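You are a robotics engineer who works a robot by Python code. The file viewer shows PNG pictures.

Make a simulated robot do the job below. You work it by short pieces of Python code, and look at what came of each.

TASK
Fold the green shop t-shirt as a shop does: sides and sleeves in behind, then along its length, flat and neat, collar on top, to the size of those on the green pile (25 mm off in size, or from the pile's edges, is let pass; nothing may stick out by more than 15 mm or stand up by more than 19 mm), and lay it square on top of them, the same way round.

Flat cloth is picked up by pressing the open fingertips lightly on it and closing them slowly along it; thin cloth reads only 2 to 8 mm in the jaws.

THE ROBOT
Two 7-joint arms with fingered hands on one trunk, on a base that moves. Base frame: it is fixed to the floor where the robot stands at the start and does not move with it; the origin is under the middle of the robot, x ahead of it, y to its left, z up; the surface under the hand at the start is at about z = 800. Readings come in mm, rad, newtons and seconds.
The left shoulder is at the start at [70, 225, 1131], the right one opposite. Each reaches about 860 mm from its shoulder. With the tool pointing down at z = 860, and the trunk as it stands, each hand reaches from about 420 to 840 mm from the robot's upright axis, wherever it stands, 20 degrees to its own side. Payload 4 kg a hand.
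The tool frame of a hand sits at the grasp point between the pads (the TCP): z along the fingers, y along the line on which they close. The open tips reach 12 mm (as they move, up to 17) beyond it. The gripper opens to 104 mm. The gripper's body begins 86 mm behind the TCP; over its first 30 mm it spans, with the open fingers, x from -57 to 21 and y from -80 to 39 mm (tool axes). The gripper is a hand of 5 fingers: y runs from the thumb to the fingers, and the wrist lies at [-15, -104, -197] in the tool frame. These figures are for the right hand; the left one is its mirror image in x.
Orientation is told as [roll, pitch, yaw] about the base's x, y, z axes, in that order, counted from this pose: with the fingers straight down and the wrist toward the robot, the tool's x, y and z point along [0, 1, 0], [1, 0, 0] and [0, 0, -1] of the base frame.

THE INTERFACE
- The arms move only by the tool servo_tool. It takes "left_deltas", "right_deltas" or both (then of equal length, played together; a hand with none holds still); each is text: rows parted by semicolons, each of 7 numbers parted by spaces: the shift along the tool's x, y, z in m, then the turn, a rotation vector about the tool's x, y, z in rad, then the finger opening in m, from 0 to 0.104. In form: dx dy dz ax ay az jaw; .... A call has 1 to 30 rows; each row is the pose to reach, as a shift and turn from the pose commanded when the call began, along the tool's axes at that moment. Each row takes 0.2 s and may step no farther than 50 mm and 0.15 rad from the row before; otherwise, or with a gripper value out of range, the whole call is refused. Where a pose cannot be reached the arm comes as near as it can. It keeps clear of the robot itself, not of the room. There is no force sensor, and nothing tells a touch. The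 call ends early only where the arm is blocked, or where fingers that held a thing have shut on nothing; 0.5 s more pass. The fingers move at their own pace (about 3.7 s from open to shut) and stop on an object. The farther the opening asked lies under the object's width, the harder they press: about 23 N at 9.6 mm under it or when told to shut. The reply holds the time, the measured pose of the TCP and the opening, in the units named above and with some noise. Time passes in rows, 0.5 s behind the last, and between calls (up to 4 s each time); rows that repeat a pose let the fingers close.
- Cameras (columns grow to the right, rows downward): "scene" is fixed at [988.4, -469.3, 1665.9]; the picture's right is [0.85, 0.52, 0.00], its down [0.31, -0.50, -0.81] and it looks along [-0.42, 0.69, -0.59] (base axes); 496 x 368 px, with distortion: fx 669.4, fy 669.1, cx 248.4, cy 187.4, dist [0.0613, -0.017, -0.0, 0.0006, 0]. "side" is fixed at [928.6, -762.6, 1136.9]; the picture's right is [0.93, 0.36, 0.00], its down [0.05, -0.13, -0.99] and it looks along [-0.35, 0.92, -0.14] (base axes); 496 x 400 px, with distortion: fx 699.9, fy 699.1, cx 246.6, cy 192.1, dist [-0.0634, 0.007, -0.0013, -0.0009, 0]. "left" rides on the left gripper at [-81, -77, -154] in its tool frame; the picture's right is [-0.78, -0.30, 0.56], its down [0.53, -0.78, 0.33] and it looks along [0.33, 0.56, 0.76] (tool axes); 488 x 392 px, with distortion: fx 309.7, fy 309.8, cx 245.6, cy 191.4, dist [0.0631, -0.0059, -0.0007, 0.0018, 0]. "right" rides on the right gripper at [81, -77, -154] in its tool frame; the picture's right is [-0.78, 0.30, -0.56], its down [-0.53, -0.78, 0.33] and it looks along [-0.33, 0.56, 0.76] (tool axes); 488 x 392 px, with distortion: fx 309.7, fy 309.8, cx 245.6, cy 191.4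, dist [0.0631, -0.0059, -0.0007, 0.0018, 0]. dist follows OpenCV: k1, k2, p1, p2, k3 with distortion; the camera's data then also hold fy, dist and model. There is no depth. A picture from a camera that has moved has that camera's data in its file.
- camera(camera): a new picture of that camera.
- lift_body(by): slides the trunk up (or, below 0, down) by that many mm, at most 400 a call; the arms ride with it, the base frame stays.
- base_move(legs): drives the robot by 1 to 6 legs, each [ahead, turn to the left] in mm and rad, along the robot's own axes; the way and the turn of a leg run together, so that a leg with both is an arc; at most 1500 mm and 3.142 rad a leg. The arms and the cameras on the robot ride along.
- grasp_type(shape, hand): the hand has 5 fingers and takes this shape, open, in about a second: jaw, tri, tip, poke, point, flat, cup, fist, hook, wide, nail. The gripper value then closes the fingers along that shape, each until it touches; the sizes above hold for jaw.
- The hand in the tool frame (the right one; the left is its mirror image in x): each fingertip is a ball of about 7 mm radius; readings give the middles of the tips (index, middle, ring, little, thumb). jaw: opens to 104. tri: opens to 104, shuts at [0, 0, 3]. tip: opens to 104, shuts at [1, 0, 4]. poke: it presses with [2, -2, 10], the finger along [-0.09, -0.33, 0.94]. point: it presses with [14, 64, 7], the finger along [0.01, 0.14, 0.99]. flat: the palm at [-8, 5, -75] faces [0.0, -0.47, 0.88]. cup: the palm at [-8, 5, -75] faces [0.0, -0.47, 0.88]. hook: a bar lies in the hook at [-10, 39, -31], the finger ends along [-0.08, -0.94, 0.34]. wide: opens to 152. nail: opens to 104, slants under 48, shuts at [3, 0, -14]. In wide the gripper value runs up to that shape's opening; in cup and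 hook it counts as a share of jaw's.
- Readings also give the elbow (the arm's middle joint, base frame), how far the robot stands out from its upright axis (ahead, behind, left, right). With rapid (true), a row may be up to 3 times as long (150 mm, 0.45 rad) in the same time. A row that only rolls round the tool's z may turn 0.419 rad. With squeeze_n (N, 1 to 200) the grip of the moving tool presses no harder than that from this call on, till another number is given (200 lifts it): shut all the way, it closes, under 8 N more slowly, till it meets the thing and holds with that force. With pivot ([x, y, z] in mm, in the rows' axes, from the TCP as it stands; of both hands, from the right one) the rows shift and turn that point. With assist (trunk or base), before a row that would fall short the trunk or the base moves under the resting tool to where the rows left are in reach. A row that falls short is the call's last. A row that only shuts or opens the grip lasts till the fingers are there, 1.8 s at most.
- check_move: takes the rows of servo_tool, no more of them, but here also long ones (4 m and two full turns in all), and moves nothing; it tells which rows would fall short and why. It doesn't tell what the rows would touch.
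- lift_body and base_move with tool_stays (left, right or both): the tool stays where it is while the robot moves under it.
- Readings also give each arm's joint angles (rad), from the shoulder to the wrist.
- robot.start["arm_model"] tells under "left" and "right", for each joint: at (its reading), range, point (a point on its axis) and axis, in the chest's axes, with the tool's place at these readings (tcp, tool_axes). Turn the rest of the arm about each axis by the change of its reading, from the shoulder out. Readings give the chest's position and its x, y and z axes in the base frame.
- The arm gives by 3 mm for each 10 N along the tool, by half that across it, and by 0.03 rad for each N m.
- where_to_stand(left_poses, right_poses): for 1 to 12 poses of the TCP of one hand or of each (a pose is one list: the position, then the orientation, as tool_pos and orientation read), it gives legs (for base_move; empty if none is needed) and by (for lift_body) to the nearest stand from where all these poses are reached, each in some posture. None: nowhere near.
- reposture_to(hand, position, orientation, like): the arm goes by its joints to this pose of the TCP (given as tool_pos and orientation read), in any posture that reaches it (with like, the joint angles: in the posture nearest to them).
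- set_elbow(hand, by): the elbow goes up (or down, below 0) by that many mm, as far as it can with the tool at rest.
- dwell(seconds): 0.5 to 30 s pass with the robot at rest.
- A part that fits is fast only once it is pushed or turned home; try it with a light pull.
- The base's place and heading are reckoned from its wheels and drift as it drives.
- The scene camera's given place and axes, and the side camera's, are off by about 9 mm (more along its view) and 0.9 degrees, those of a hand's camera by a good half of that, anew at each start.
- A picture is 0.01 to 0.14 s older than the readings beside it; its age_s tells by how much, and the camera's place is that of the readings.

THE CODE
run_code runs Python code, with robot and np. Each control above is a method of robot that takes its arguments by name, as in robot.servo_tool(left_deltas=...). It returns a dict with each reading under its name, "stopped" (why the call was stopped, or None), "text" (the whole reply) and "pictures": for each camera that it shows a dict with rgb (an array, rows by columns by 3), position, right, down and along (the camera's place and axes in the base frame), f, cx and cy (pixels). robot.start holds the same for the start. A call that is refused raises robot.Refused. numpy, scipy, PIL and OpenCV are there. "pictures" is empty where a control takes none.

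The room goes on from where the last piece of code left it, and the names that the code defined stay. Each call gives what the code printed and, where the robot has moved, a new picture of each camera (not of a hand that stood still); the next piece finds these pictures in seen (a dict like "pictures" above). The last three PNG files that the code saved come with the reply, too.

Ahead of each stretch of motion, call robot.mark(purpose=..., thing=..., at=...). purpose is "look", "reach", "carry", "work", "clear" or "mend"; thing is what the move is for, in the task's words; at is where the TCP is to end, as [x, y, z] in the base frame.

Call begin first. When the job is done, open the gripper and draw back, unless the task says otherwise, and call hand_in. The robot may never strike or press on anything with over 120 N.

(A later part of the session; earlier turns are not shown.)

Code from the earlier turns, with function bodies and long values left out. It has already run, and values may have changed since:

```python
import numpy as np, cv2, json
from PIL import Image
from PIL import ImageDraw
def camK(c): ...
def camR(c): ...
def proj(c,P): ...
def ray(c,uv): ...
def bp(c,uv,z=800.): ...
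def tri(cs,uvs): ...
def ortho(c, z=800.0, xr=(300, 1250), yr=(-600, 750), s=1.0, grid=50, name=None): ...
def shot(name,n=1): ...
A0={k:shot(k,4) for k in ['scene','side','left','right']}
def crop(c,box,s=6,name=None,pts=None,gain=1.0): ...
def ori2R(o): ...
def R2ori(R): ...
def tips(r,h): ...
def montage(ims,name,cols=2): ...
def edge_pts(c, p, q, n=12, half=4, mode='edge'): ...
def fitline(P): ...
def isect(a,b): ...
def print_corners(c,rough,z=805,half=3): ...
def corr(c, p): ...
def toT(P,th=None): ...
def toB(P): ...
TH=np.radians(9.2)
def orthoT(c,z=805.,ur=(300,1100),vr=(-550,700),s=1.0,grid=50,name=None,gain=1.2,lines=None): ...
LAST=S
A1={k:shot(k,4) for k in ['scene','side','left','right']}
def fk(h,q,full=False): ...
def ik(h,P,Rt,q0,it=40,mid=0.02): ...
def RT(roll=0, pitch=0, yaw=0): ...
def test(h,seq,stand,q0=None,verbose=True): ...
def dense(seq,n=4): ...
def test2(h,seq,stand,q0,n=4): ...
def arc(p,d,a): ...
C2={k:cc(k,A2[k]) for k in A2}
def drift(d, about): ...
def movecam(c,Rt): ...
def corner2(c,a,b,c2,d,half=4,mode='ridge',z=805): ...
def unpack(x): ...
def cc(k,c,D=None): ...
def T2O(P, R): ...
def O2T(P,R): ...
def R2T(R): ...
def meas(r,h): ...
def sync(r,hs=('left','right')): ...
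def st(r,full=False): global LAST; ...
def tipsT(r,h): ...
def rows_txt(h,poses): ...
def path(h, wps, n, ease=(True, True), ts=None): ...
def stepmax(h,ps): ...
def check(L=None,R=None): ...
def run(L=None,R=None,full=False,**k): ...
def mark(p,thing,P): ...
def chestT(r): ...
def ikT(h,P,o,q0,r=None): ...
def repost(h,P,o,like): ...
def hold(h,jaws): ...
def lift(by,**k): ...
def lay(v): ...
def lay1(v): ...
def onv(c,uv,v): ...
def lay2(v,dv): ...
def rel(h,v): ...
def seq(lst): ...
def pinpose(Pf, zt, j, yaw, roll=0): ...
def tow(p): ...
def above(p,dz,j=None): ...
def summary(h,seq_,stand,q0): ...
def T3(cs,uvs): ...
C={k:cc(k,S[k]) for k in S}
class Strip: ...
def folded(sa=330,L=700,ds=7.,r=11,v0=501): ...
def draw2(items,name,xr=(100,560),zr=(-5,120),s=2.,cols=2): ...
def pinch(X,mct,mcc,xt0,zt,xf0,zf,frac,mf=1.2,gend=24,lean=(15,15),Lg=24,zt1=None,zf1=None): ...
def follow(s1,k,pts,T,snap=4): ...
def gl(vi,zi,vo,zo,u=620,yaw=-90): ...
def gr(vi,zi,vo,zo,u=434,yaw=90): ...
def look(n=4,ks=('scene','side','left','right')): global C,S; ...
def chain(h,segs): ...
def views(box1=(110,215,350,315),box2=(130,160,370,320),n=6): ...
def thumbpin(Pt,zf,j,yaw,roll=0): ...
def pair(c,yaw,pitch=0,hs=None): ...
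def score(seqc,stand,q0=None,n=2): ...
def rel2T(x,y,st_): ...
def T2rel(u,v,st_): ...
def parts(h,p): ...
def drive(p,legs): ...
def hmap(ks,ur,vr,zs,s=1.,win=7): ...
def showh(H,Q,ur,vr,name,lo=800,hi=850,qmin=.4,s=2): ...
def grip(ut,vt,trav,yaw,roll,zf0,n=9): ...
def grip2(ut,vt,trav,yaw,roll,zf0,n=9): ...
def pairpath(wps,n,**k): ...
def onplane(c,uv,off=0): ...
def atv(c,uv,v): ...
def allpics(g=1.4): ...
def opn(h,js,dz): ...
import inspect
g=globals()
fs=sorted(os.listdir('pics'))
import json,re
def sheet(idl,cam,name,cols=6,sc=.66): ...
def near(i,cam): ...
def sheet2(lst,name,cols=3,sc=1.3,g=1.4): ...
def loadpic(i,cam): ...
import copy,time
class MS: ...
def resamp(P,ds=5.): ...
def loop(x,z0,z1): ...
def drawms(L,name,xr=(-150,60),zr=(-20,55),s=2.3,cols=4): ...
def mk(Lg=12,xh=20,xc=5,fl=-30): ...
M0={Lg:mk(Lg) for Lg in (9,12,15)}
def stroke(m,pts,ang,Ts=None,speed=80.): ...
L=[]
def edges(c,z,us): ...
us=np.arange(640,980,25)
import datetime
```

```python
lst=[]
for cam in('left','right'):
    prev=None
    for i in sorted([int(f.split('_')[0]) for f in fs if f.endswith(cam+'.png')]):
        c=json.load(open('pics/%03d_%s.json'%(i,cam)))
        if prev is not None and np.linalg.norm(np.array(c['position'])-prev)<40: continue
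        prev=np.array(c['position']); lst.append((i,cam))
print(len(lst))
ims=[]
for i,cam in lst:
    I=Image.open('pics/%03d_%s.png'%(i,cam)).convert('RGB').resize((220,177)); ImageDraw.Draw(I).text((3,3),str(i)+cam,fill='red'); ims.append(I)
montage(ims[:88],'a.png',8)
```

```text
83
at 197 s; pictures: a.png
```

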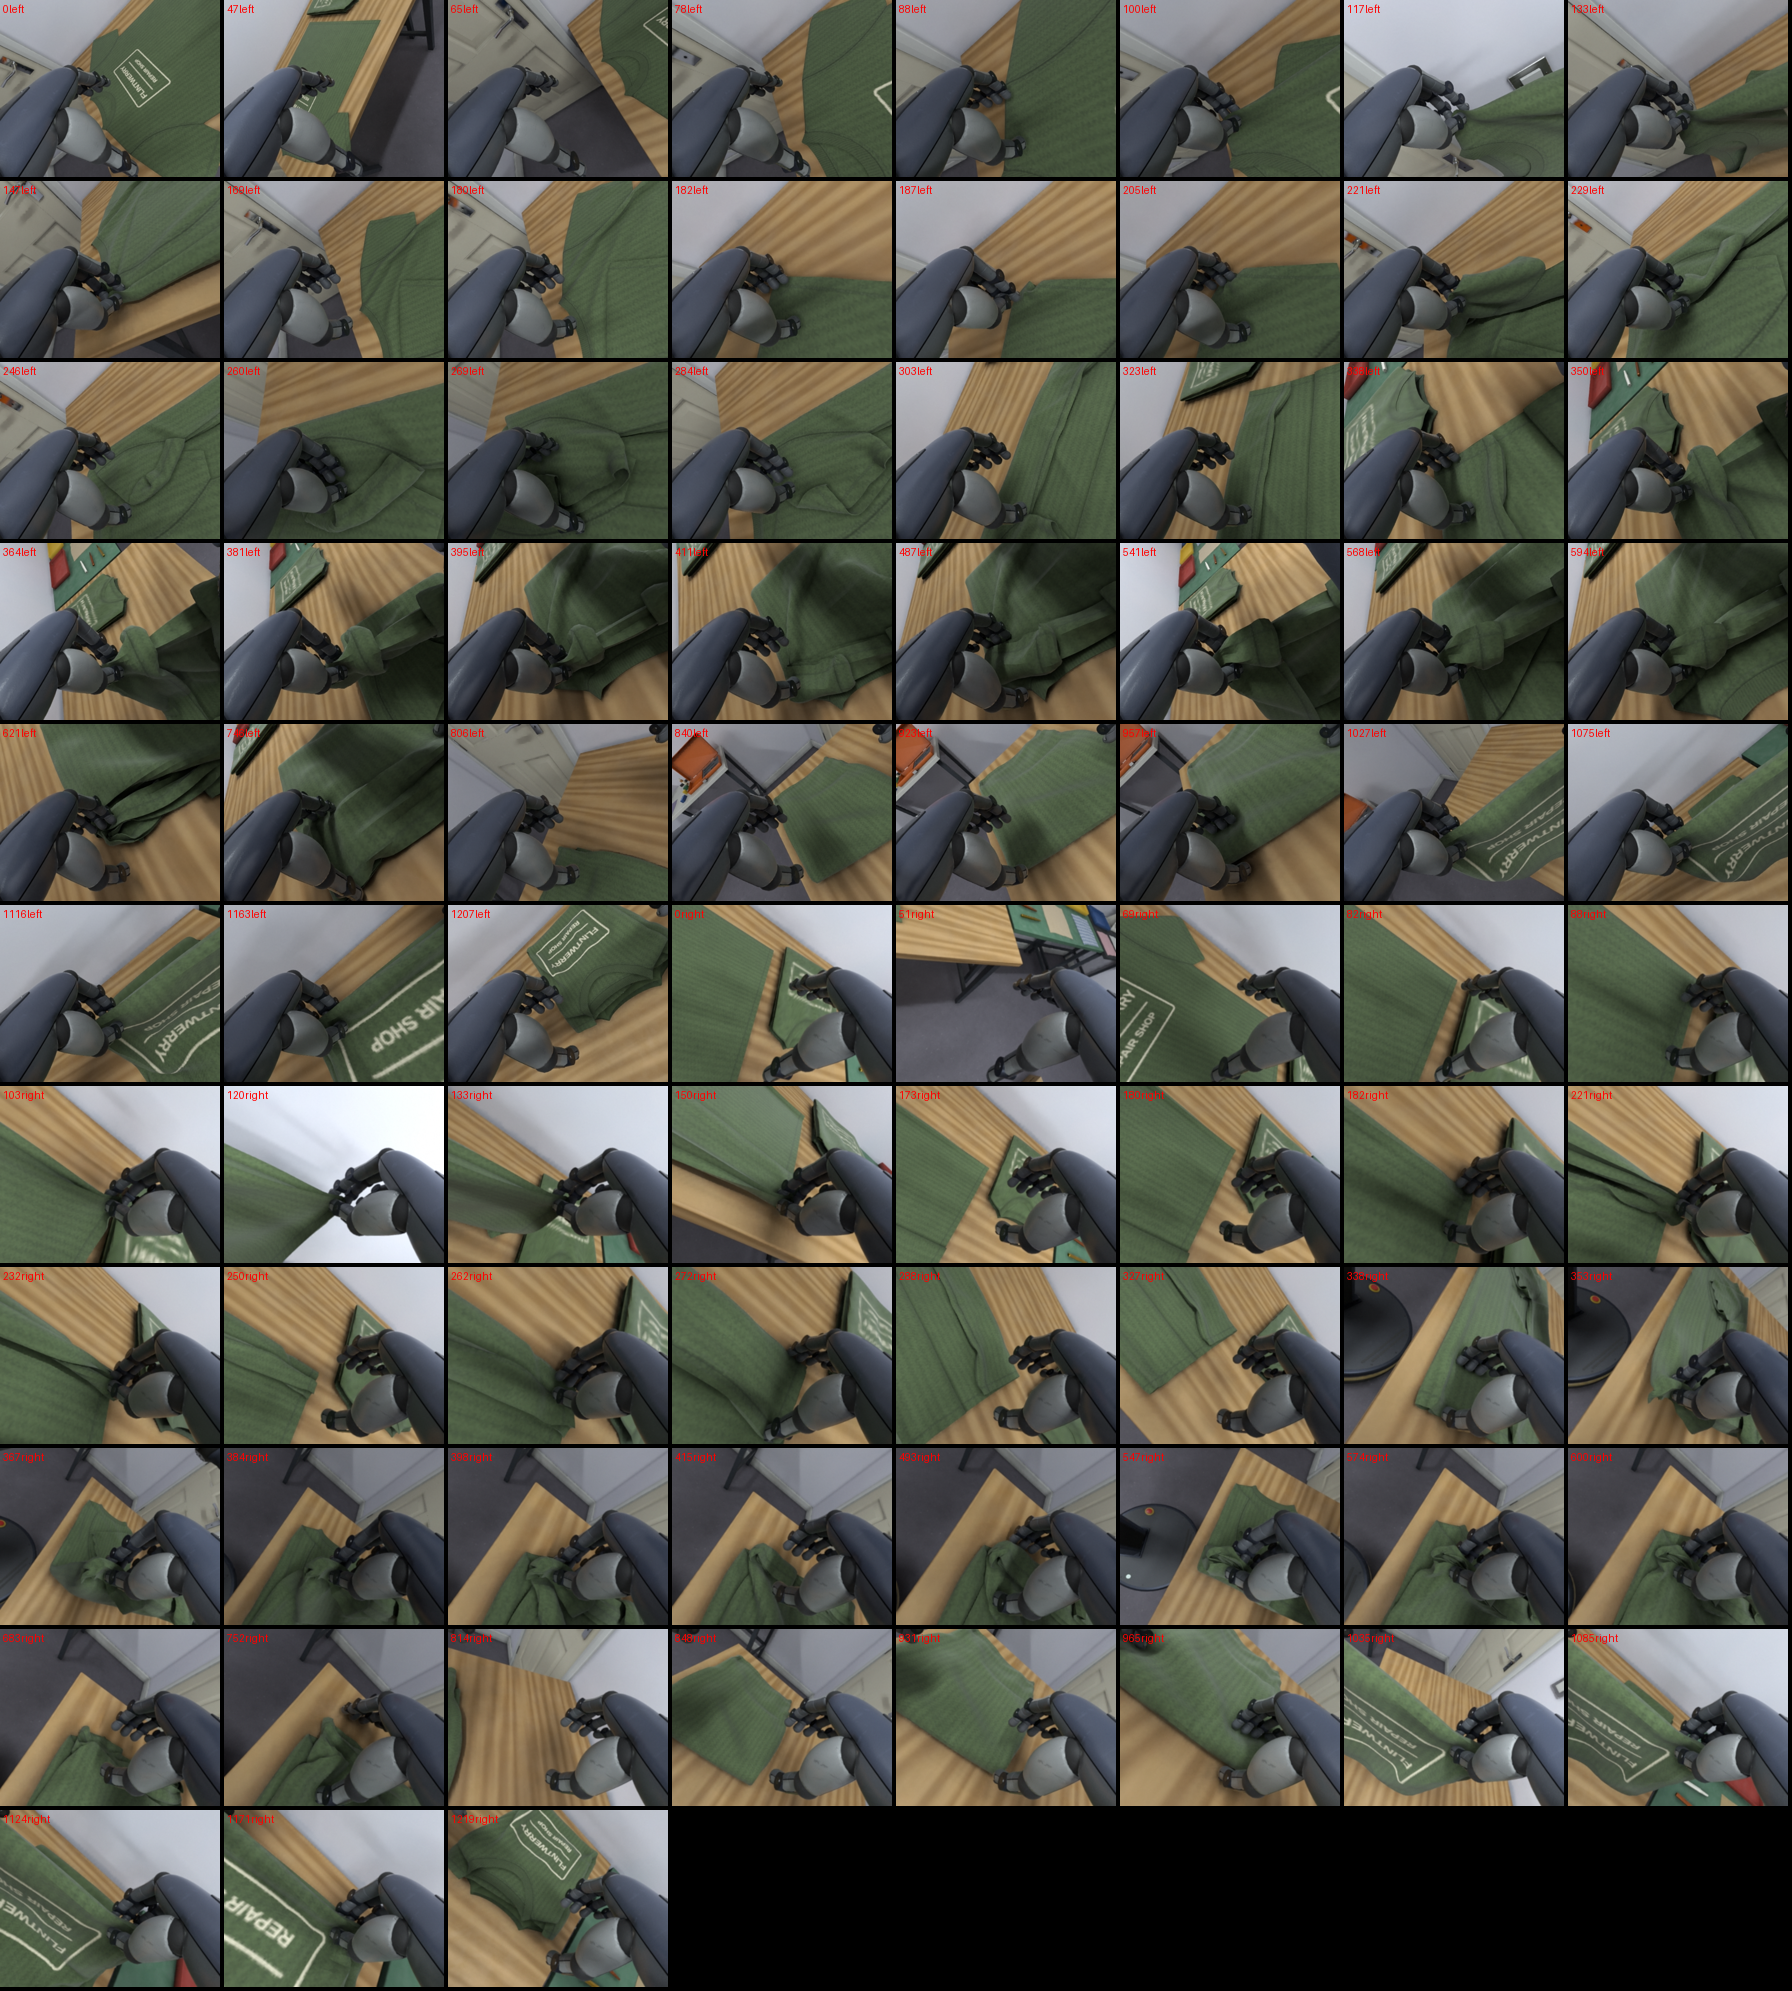

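```python
print(LAST['text'])
Q0={h:np.array(LAST[h+'_joint angles']) for h in('left','right')}
def two(u,z,pitch=0,hs=118,vc=-302,toe=12,roll=4): return {'left':((u,vc+hs,z),(-roll,pitch,-toe)),'right':((u,vc-hs,z),(roll,pitch,toe))}
def standat(D,zc=1142): return (221-D*np.cos(np.radians(7)),-207+D*np.sin(np.radians(7)),-7,zc)
for D in (200,260,320):
  for zc in (1142,1200):
    sq=[two(640,900,10),two(640,846,10),two(500,835,0),two(400,825,0),two(335,820,0),two(375,815,0),two(450,930,0),two(600,950,0),two(700,950,5)]
    print(D,zc)
    for h in('left','right'): print('  ',h,summary(h,[s[h] for s in sq],standat(D,zc),Q0[h]))
```

```text
t: 197.0
left_tool_pos: [636.2, -97.7, 1030.4]
left_orientation: [-0.07, 0.133, 0.033]
left_finger_gap: 59.9
left_shape: jaw
left_fingertips: [[-6.4, 36.8, 4.0], [11.4, 36.2, 3.9], [28.4, 36.8, 1.3], [41.7, 39.7, -11.6], [0.6, -38.1, 2.5]]
left_joint angles: [1.918, 0.583, -1.531, 2.327, 1.424, -1.571, 1.772]
left_elbow: [580.0, 238.0, 1241.0]
right_tool_pos: [674.8, -285.9, 1030.3]
right_orientation: [0.066, 0.136, 0.375]
right_finger_gap: 57.7
right_shape: jaw
right_fingertips: [[6.4, 35.3, 3.8], [-11.0, 36.8, 4.0], [-26.2, 37.5, -0.5], [-43.1, 38.7, -12.0], [-0.7, -37.1, 2.9]]
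right_joint angles: [1.541, 0.927, -1.164, 2.302, 1.405, -1.557, 1.042]
right_elbow: [559.0, -631.0, 1144.0]
left joints allow a turn about the tool's z of: [4.363, -2.094]
right joints allow a turn about the tool's z of: [2.618, -3.84]
trunk travel left (down, up): [-638.0, 302.0]
robot x, y, heading: [254.9, -161.9, 0.039]
stands out: [490.0, 270.0, 450.0, 550.0]
chest position: [256.7, -165.0, 1142.3]
chest axes: [[0.9992, 0.0401, -0.0001], [-0.0401, 0.9992, 0.0001], [0.0001, -0.0001, 1.0]]
200 1142
   left [(0, np.float64(0.71)), (0, np.float64(0.76)), (0, np.float64(0.39)), (0, np.float64(0.14)), (2, np.float64(0.02)), (0, np.float64(0.1)), (0, np.float64(0.18)), (0, np.float64(0.67)), (0, np.float64(0.84))]
   right [(0, np.float64(0.83)), (0, np.float64(0.88)), (0, np.float64(0.44)), (0, np.float64(0.13)), (32, np.float64(0.02)), (0, np.float64(0.07)), (0, np.float64(0.2)), (0, np.float64(0.77)), (0, np.float64(0.95))]
200 1200
   left [(0, np.float64(0.77)), (0, np.float64(0.85)), (0, np.float64(0.48)), (0, np.float64(0.24)), (0, np.float64(0.13)), (0, np.float64(0.21)), (0, np.float64(0.21)), (0, np.float64(0.64)), (0, np.float64(0.86))]
   right [(0, np.float64(0.89)), (0, np.float64(0.97)), (0, np.float64(0.53)), (0, np.float64(0.23)), (0, np.float64(0.08)), (0, np.float64(0.19)), (0, np.float64(0.23)), (0, np.float64(0.79)), (0, np.float64(0.97))]
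260 1142
   left [(0, np.float64(0.92)), (0, np.float64(0.88)), (0, np.float64(0.6)), (0, np.float64(0.3)), (0, np.float64(0.15)), (0, np.float64(0.25)), (0, np.float64(0.37)), (0, np.float64(0.76)), (0, np.float64(0.77))]
   right [(0, np.float64(1.06)), (0, np.float64(1.02)), (0, np.float64(0.67)), (0, np.float64(0.32)), (0, np.float64(0.13)), (0, np.float64(0.26)), (0, np.float64(0.42)), (0, np.float64(0.84)), (0, np.float64(0.82))]
260 1200
   left [(0, np.float64(0.89)), (0, np.float64(0.85)), (0, np.float64(0.68)), (0, np.float64(0.4)), (0, np.float64(0.25)), (0, np.float64(0.35)), (0, np.float64(0.4)), (0, np.float64(0.76)), (0, np.float64(0.75))]
   right [(0, np.float64(1.04)), (0, np.float64(0.98)), (0, np.float64(0.75)), (0, np.float64(0.42)), (0, np.float64(0.23)), (0, np.float64(0.36)), (0, np.float64(0.45)), (0, np.float64(0.89)), (0, np.float64(0.79))]
320 1142
   left [(0, np.float64(0.79)), (0, np.float64(0.76)), (0, np.float64(0.74)), (0, np.float64(0.49)), (0, np.float64(0.31)), (0, np.float64(0.43)), (0, np.float64(0.58)), (0, np.float64(0.79)), (0, np.float64(0.56))]
   right [(0, np.float64(0.89)), (0, np.float64(0.84)), (0, np.float64(0.92)), (0, np.float64(0.53)), (0, np.float64(0.32)), (0, np.float64(0.46)), (0, np.float64(0.65)), (0, np.float64(0.88)), (16, np.float64(0.02))]
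320 1200
   left [(0, np.float64(0.77)), (0, np.float64(0.71)), (0, np.float64(0.82)), (0, np.float64(0.58)), (0, np.float64(0.41)), (0, np.float64(0.52)), (0, np.float64(0.58)), (0, np.float64(0.78)), (0, np.float64(0.54))]
   right [(0, np.float64(0.86)), (0, np.float64(0.79)), (0, np.float64(1.0)), (0, np.float64(0.62)), (0, np.float64(0.41)), (0, np.float64(0.55)), (0, np.float64(0.68)), (0, np.float64(0.89)), (17, np.float64(0.02))]
at 197 s; pictures: none, as the robot has not moved
```

```python
def avgpic(i,cam,n=6):
    l=sorted([int(f.split('_')[0]) for f in fs if f.endswith(cam+'.png')]); i=near(i,cam); c=loadpic(i,cam)
    A=[]
    for k in l:
        if abs(k-i)<40:
            d=loadpic(k,cam)
            if np.linalg.norm(d['position']-c['position'])<1.5 and np.abs(d['rgb'].astype(float)-c['rgb']).mean()<6: A.append(d['rgb'].astype(float))
    c['rgb']=np.mean(A,0).astype(np.uint8); return c
a=crop(avgpic(1019,'side'),(20,60,260,310),4,gain=1.9); b=crop(avgpic(1065,'side'),(40,0,300,400),2,gain=1.9)
montage([a,b],'a.png',2)
montage([crop(avgpic(1107,'side'),(150,200,420,400),4,gain=1.9),crop(C['side'],(180,320,496,400),5,gain=1.6)],'b.png',1)
montage([crop(avgpic(1116,'left'),(180,150,488,392),3,gain=1.9),crop(avgpic(1163,'left'),(180,150,488,392),3,gain=1.9),crop(avgpic(1124,'right'),(0,150,308,392),3,gain=1.9),crop(avgpic(1171,'right'),(0,150,308,392),3,gain=1.9)],'c.png',2)
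```

```text
at 197 s; pictures: a.png, b.png, c.png
```

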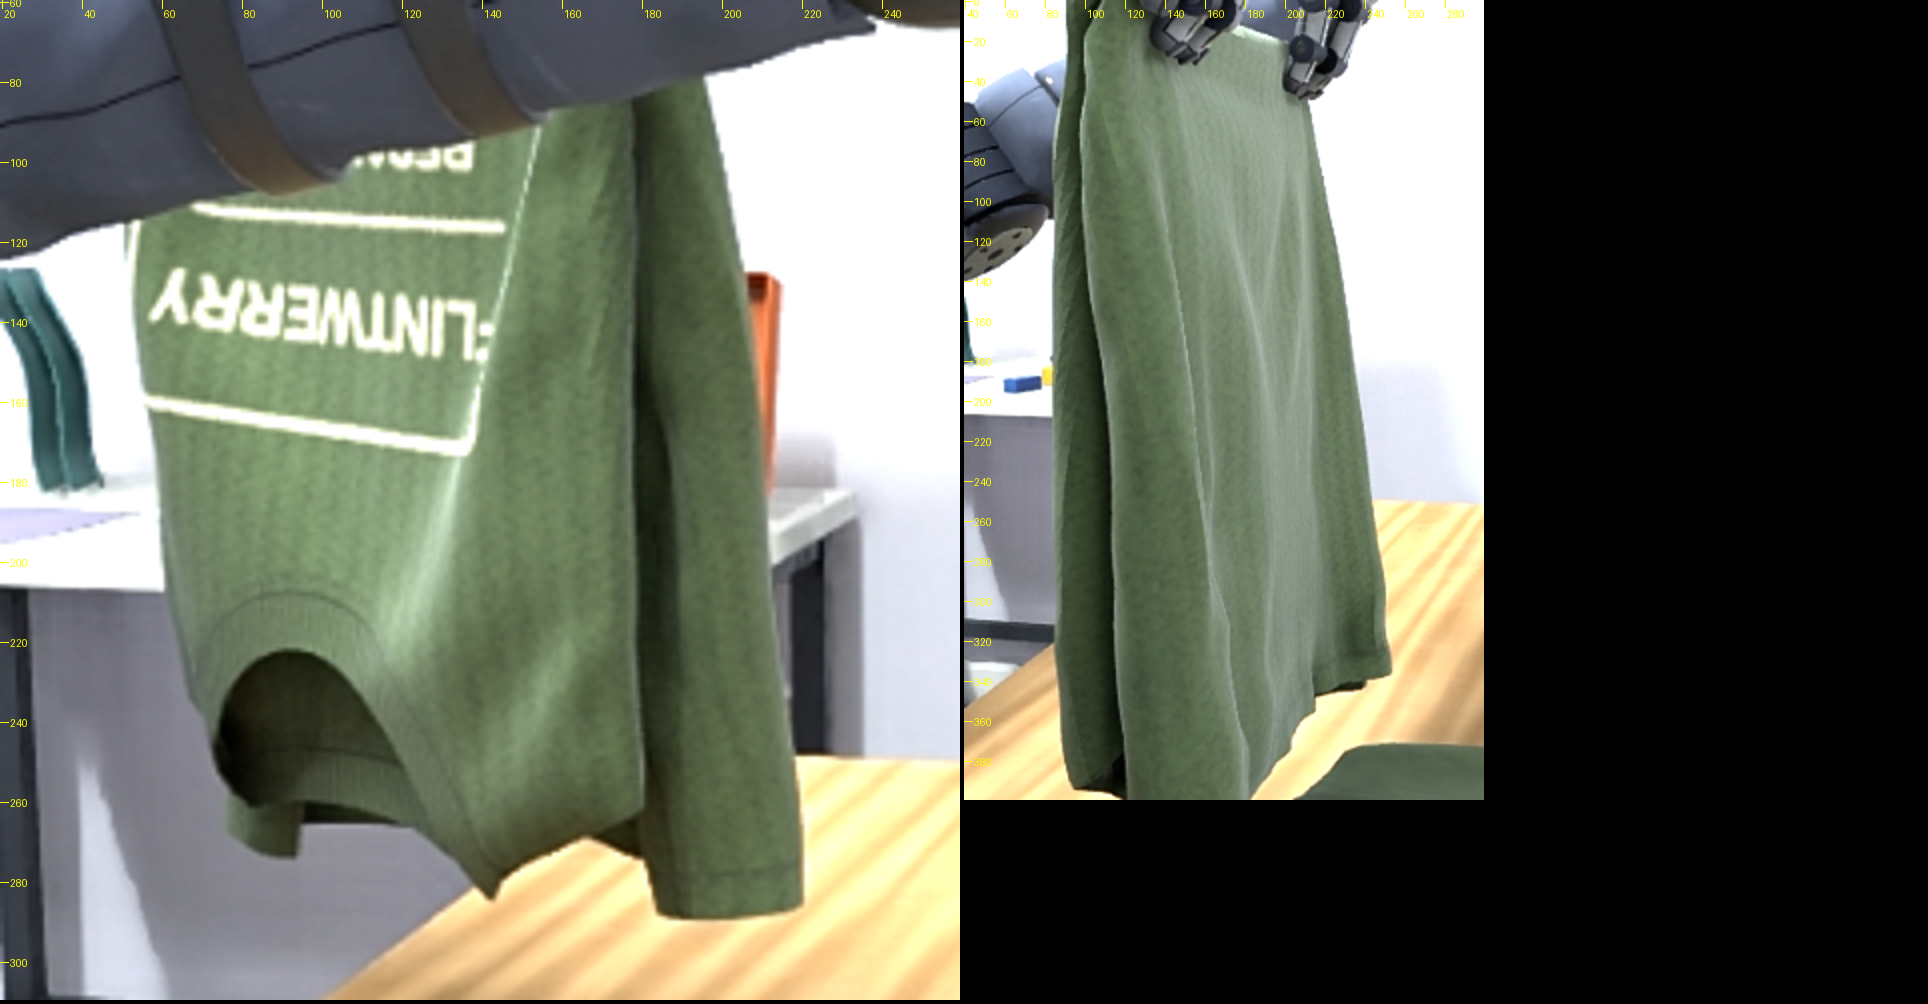

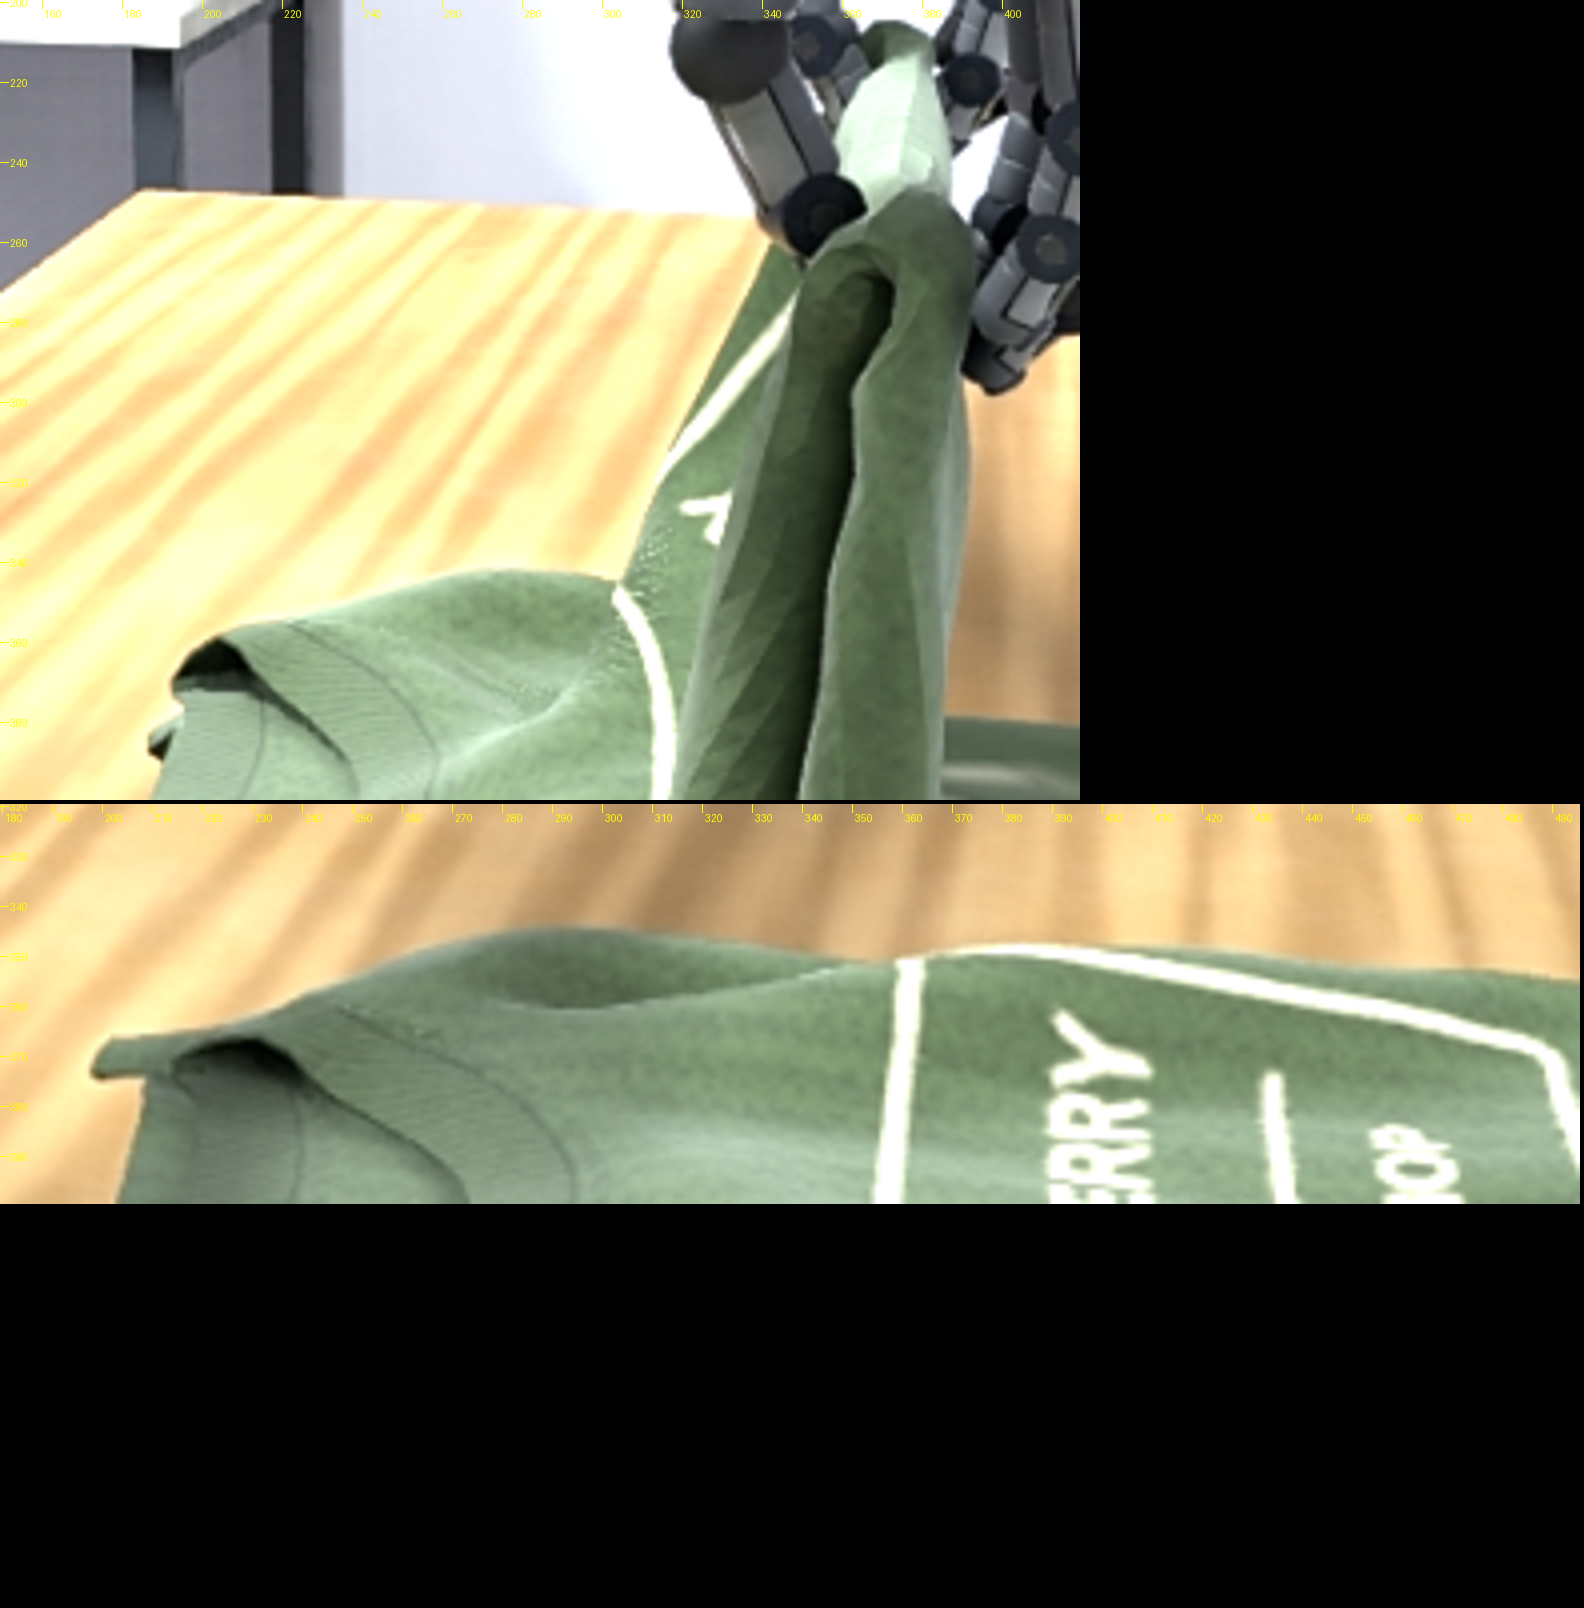

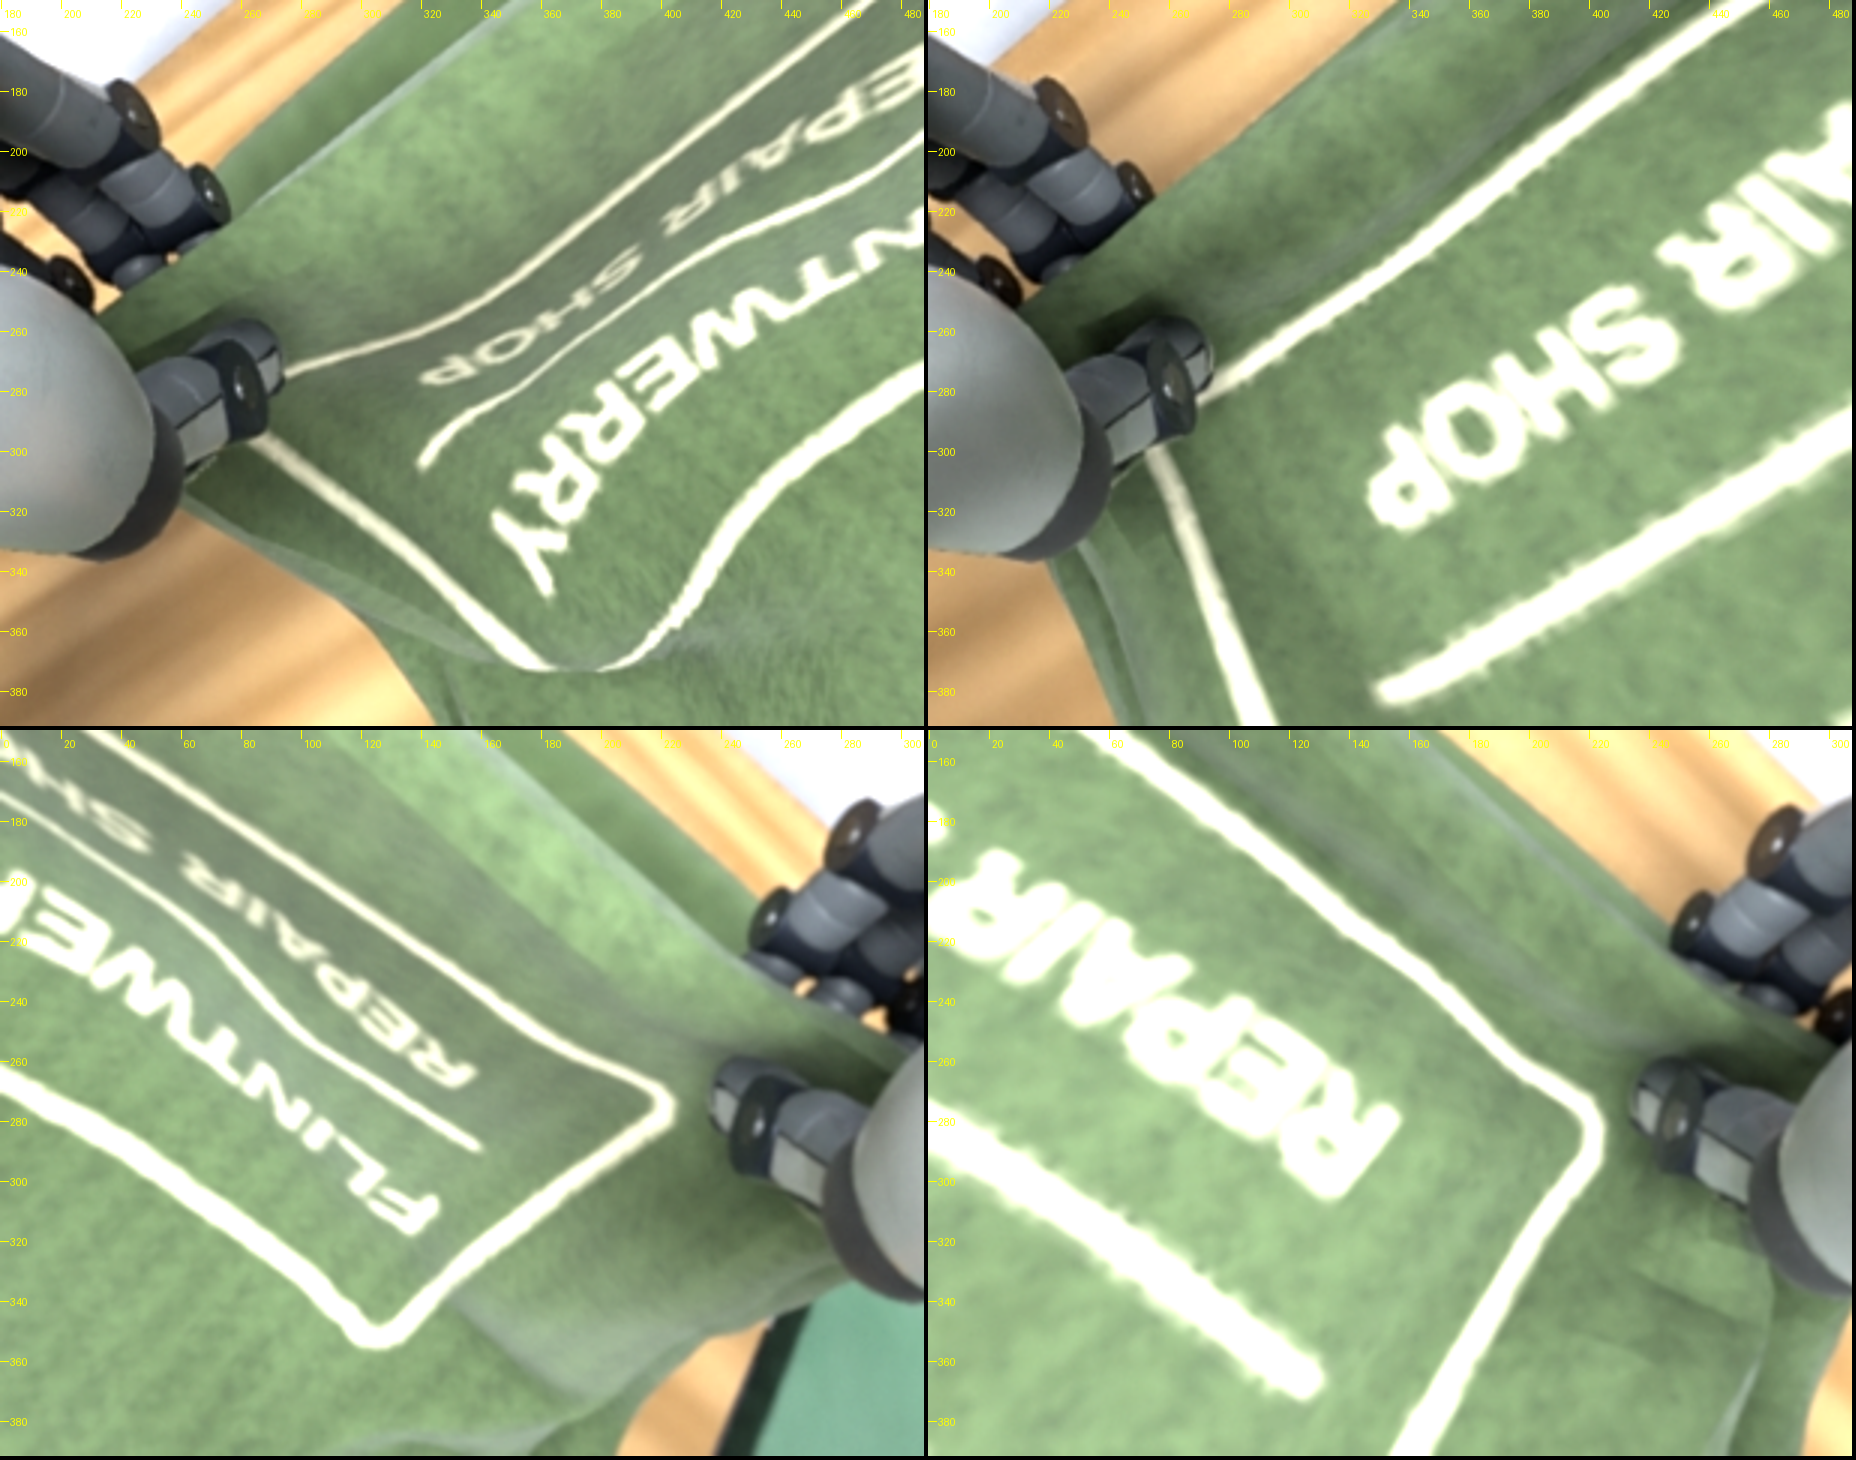

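```python
mark('mend','green t-shirt: room to open it and pull its sides in',(610,-300,1030))
r=robot.base_move(legs=[[-280,0]],tool_stays='both'); st(r); sync(r); print(r['text'][:300])
look(6)
o=[orthoT(C[k],850,(580,1030),(-510,-100),2.2,50,gain=1.4) for k in ('left','right')]
montage(o,'b.png',2)
```

```text
t 203.1 stopped None chest [ -59.8 -167.8 1142.4] hd -6.9
  left [ 603.  -199.7 1029.9] [-4.2 -8.  -7.7] gap 59.9 meas-cmd [-3.7  4.3 -0.1] q [ 1.76  0.33 -1.58  1.24  1.35 -1.32  0.96]
  right [ 610.5 -391.3 1030.3] [ 3.9 -8.  12.1] gap 57.7 meas-cmd [-2.9  4.7  0.3] q [ 1.57  0.43 -1.22  1.08  1.31 -1.37  0.3 ]
t: 203.1
left_tool_pos: [632.2, -94.4, 1029.9]
left_orientation: [-0.073, 0.14, 0.033]
left_finger_gap: 59.9
left_shape: jaw
left_fingertips: [[-6.4, 36.8, 4.0], [11.4, 36.2, 3.9], [28.4, 36.8, 1.3], [41.7, 39.7, -11.6], [0.6, -38.1, 2.5]]
left_joint angles: [1.758, 0.333, -1.576, 1.243, 1.354, -1.3
at 203 s; pictures: scene, right, left, side, b.png
```

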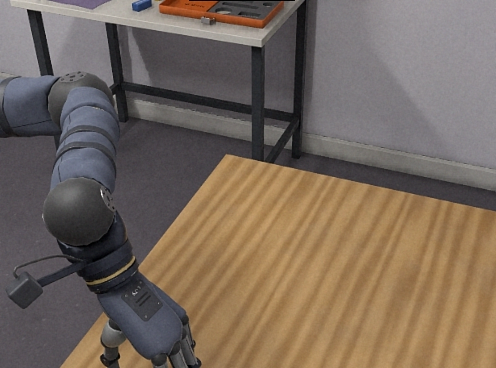

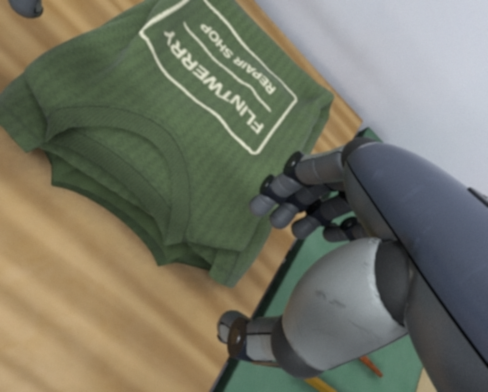

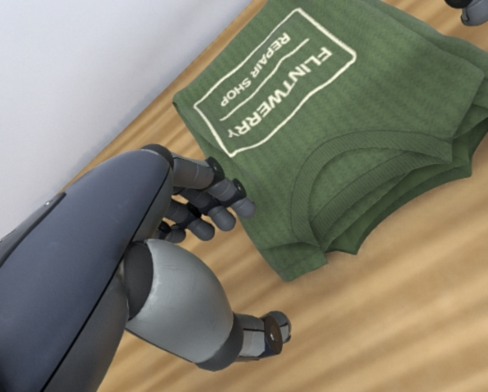

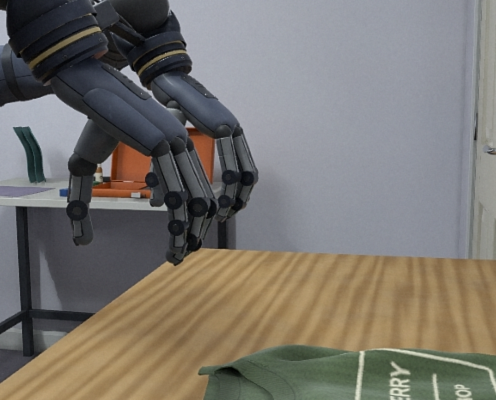

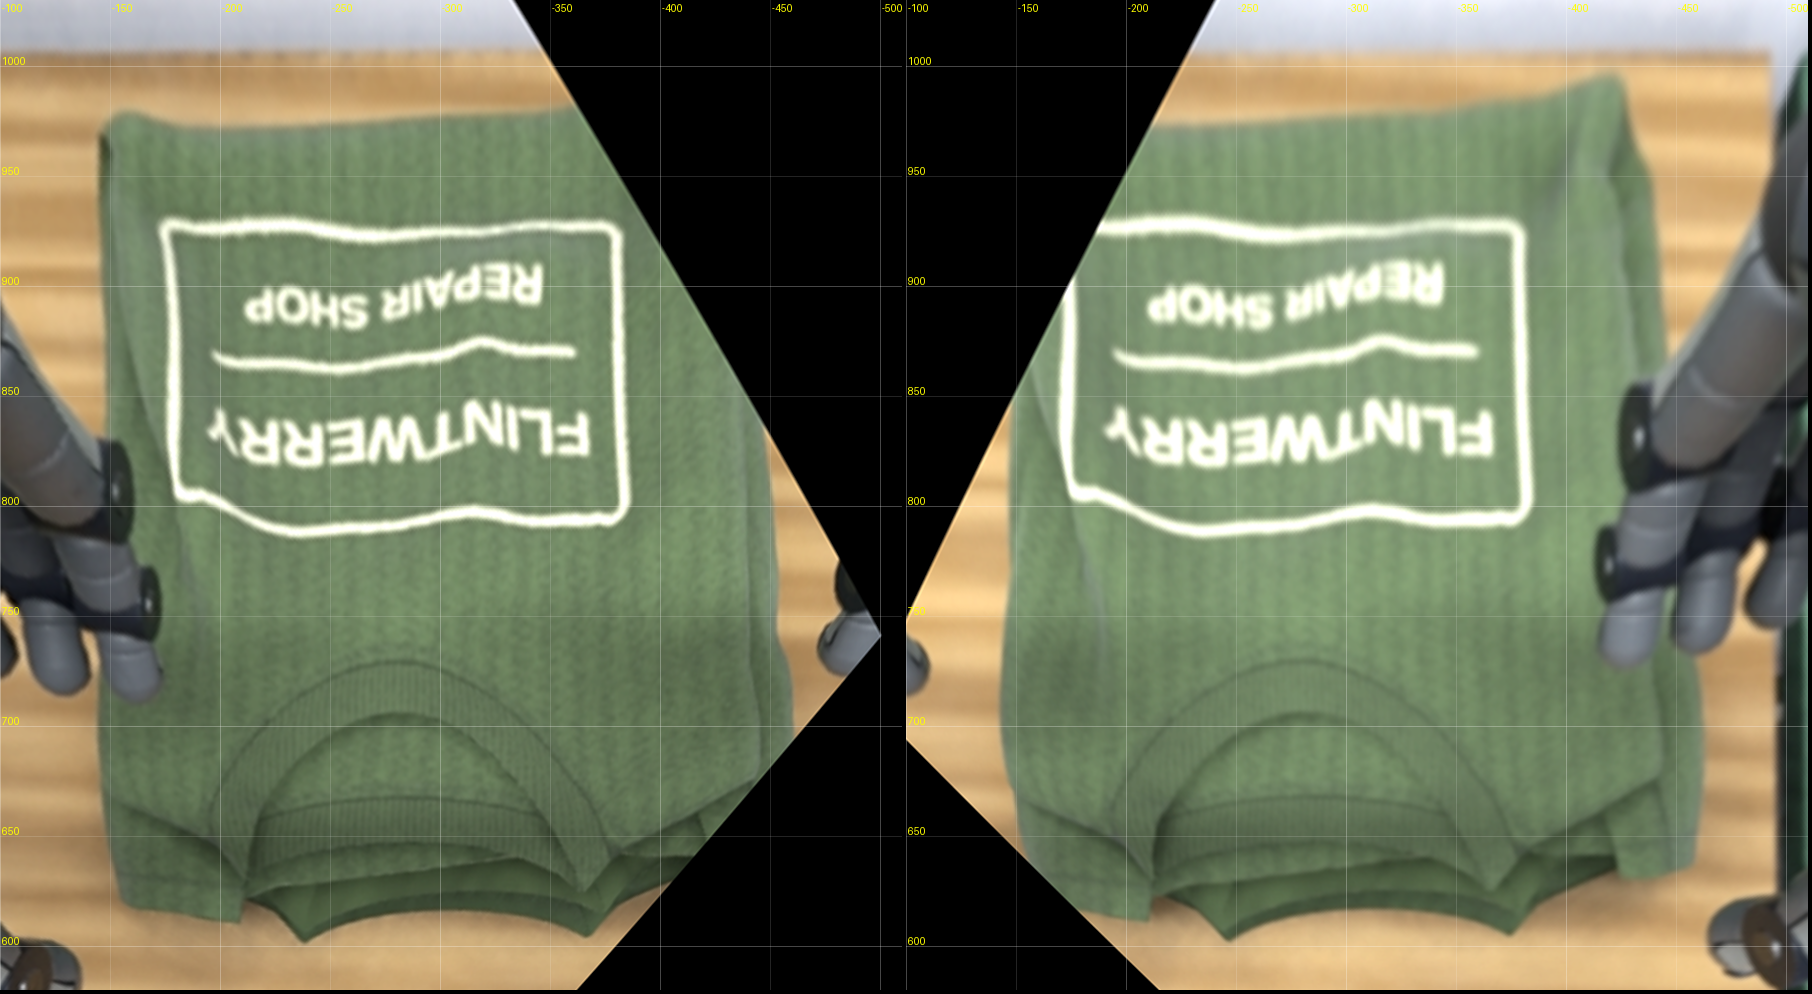

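```python
mark('mend','green t-shirt: take the hem corners',(635,-305,880))
L=path('left',[((620,-182,885),(-4,0,-15),34)],10); R=path('right',[((636,-428,885),(4,0,15),34)],10)
check(L,R); r=run(L,R,True)
look(6)
ims=[crop(C['left'],(130,130,488,392),3,gain=1.7),crop(C['right'],(0,130,358,392),3,gain=1.7)]
montage(ims,'a.png',1)
crop(C['side'],(130,300,400,400),6,'b.png',gain=1.6)
print(tipsT(r,'left').round(),tipsT(r,'right').round())
```

```text
left 10 rows, max step 21.0 mm 0.027 rad
right 10 rows, max step 21.7 mm 0.021 rad
every row is in reach
left fingertips at the last pose, as now bent (base frame): [[682.0, -84.0, 881.0], [684.0, -67.0, 880.0], [686.0, -50.0, 882.0], [690.0, -36.0, 894.0], [608.0, -71.0, 882.0]]
right fingertips at the last pose, as now bent (base frame): [[733.0, -293.0, 882.0], [741.0, -308.0, 880.0], [748.0, -323.0, 883.0], [756.0, -338.0, 894.0], [669.0, -330.0, 882.0]]
t 205.6 stopped None chest [ -59.5 -167.9 1143.5] hd -6.9
  left [ 619.9 -182.5  884.6] [ -4.1  -0.1 -15. ] gap 34.0 meas-cmd [-0.1 -0.5 -0.4] q [ 1.52  0.44 -1.68  1.36  1.06 -0.96  1.  ]
    tips [[-6.7, 24.1, 4.7], [10.2, 24.9, 4.1], [27.3, 24.9, 0.7], [42.5, 26.9, -11.9], [-0.5, -24.5, 3.1]]
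  right [ 636.2 -428.1  885.3] [ 4.1 -0.1 14.7] gap 32.9 meas-cmd [ 0.2 -0.1  0.3] q [ 1.29  0.51 -1.23  1.07  1.24 -0.98  0.16]
    tips [[5.8, 24.7, 4.4], [-11.0, 24.6, 4.0], [-28.1, 25.5, 0.3], [-43.1, 27.1, -12.5], [0.0, -24.1, 2.5]]
[[ 641. -196.  880.]
 [ 646. -179.  880.]
 [ 651. -163.  882.]
 [ 657. -148.  893.]
 [ 596. -177.  882.]] [[ 659. -416.  881.]
 [ 663. -432.  880.]
 [ 668. -449.  883.]
 [ 674. -464.  895.]
 [ 613. -434.  883.]]
at 206 s; pictures: scene, right, left, side, a.png, b.png
```

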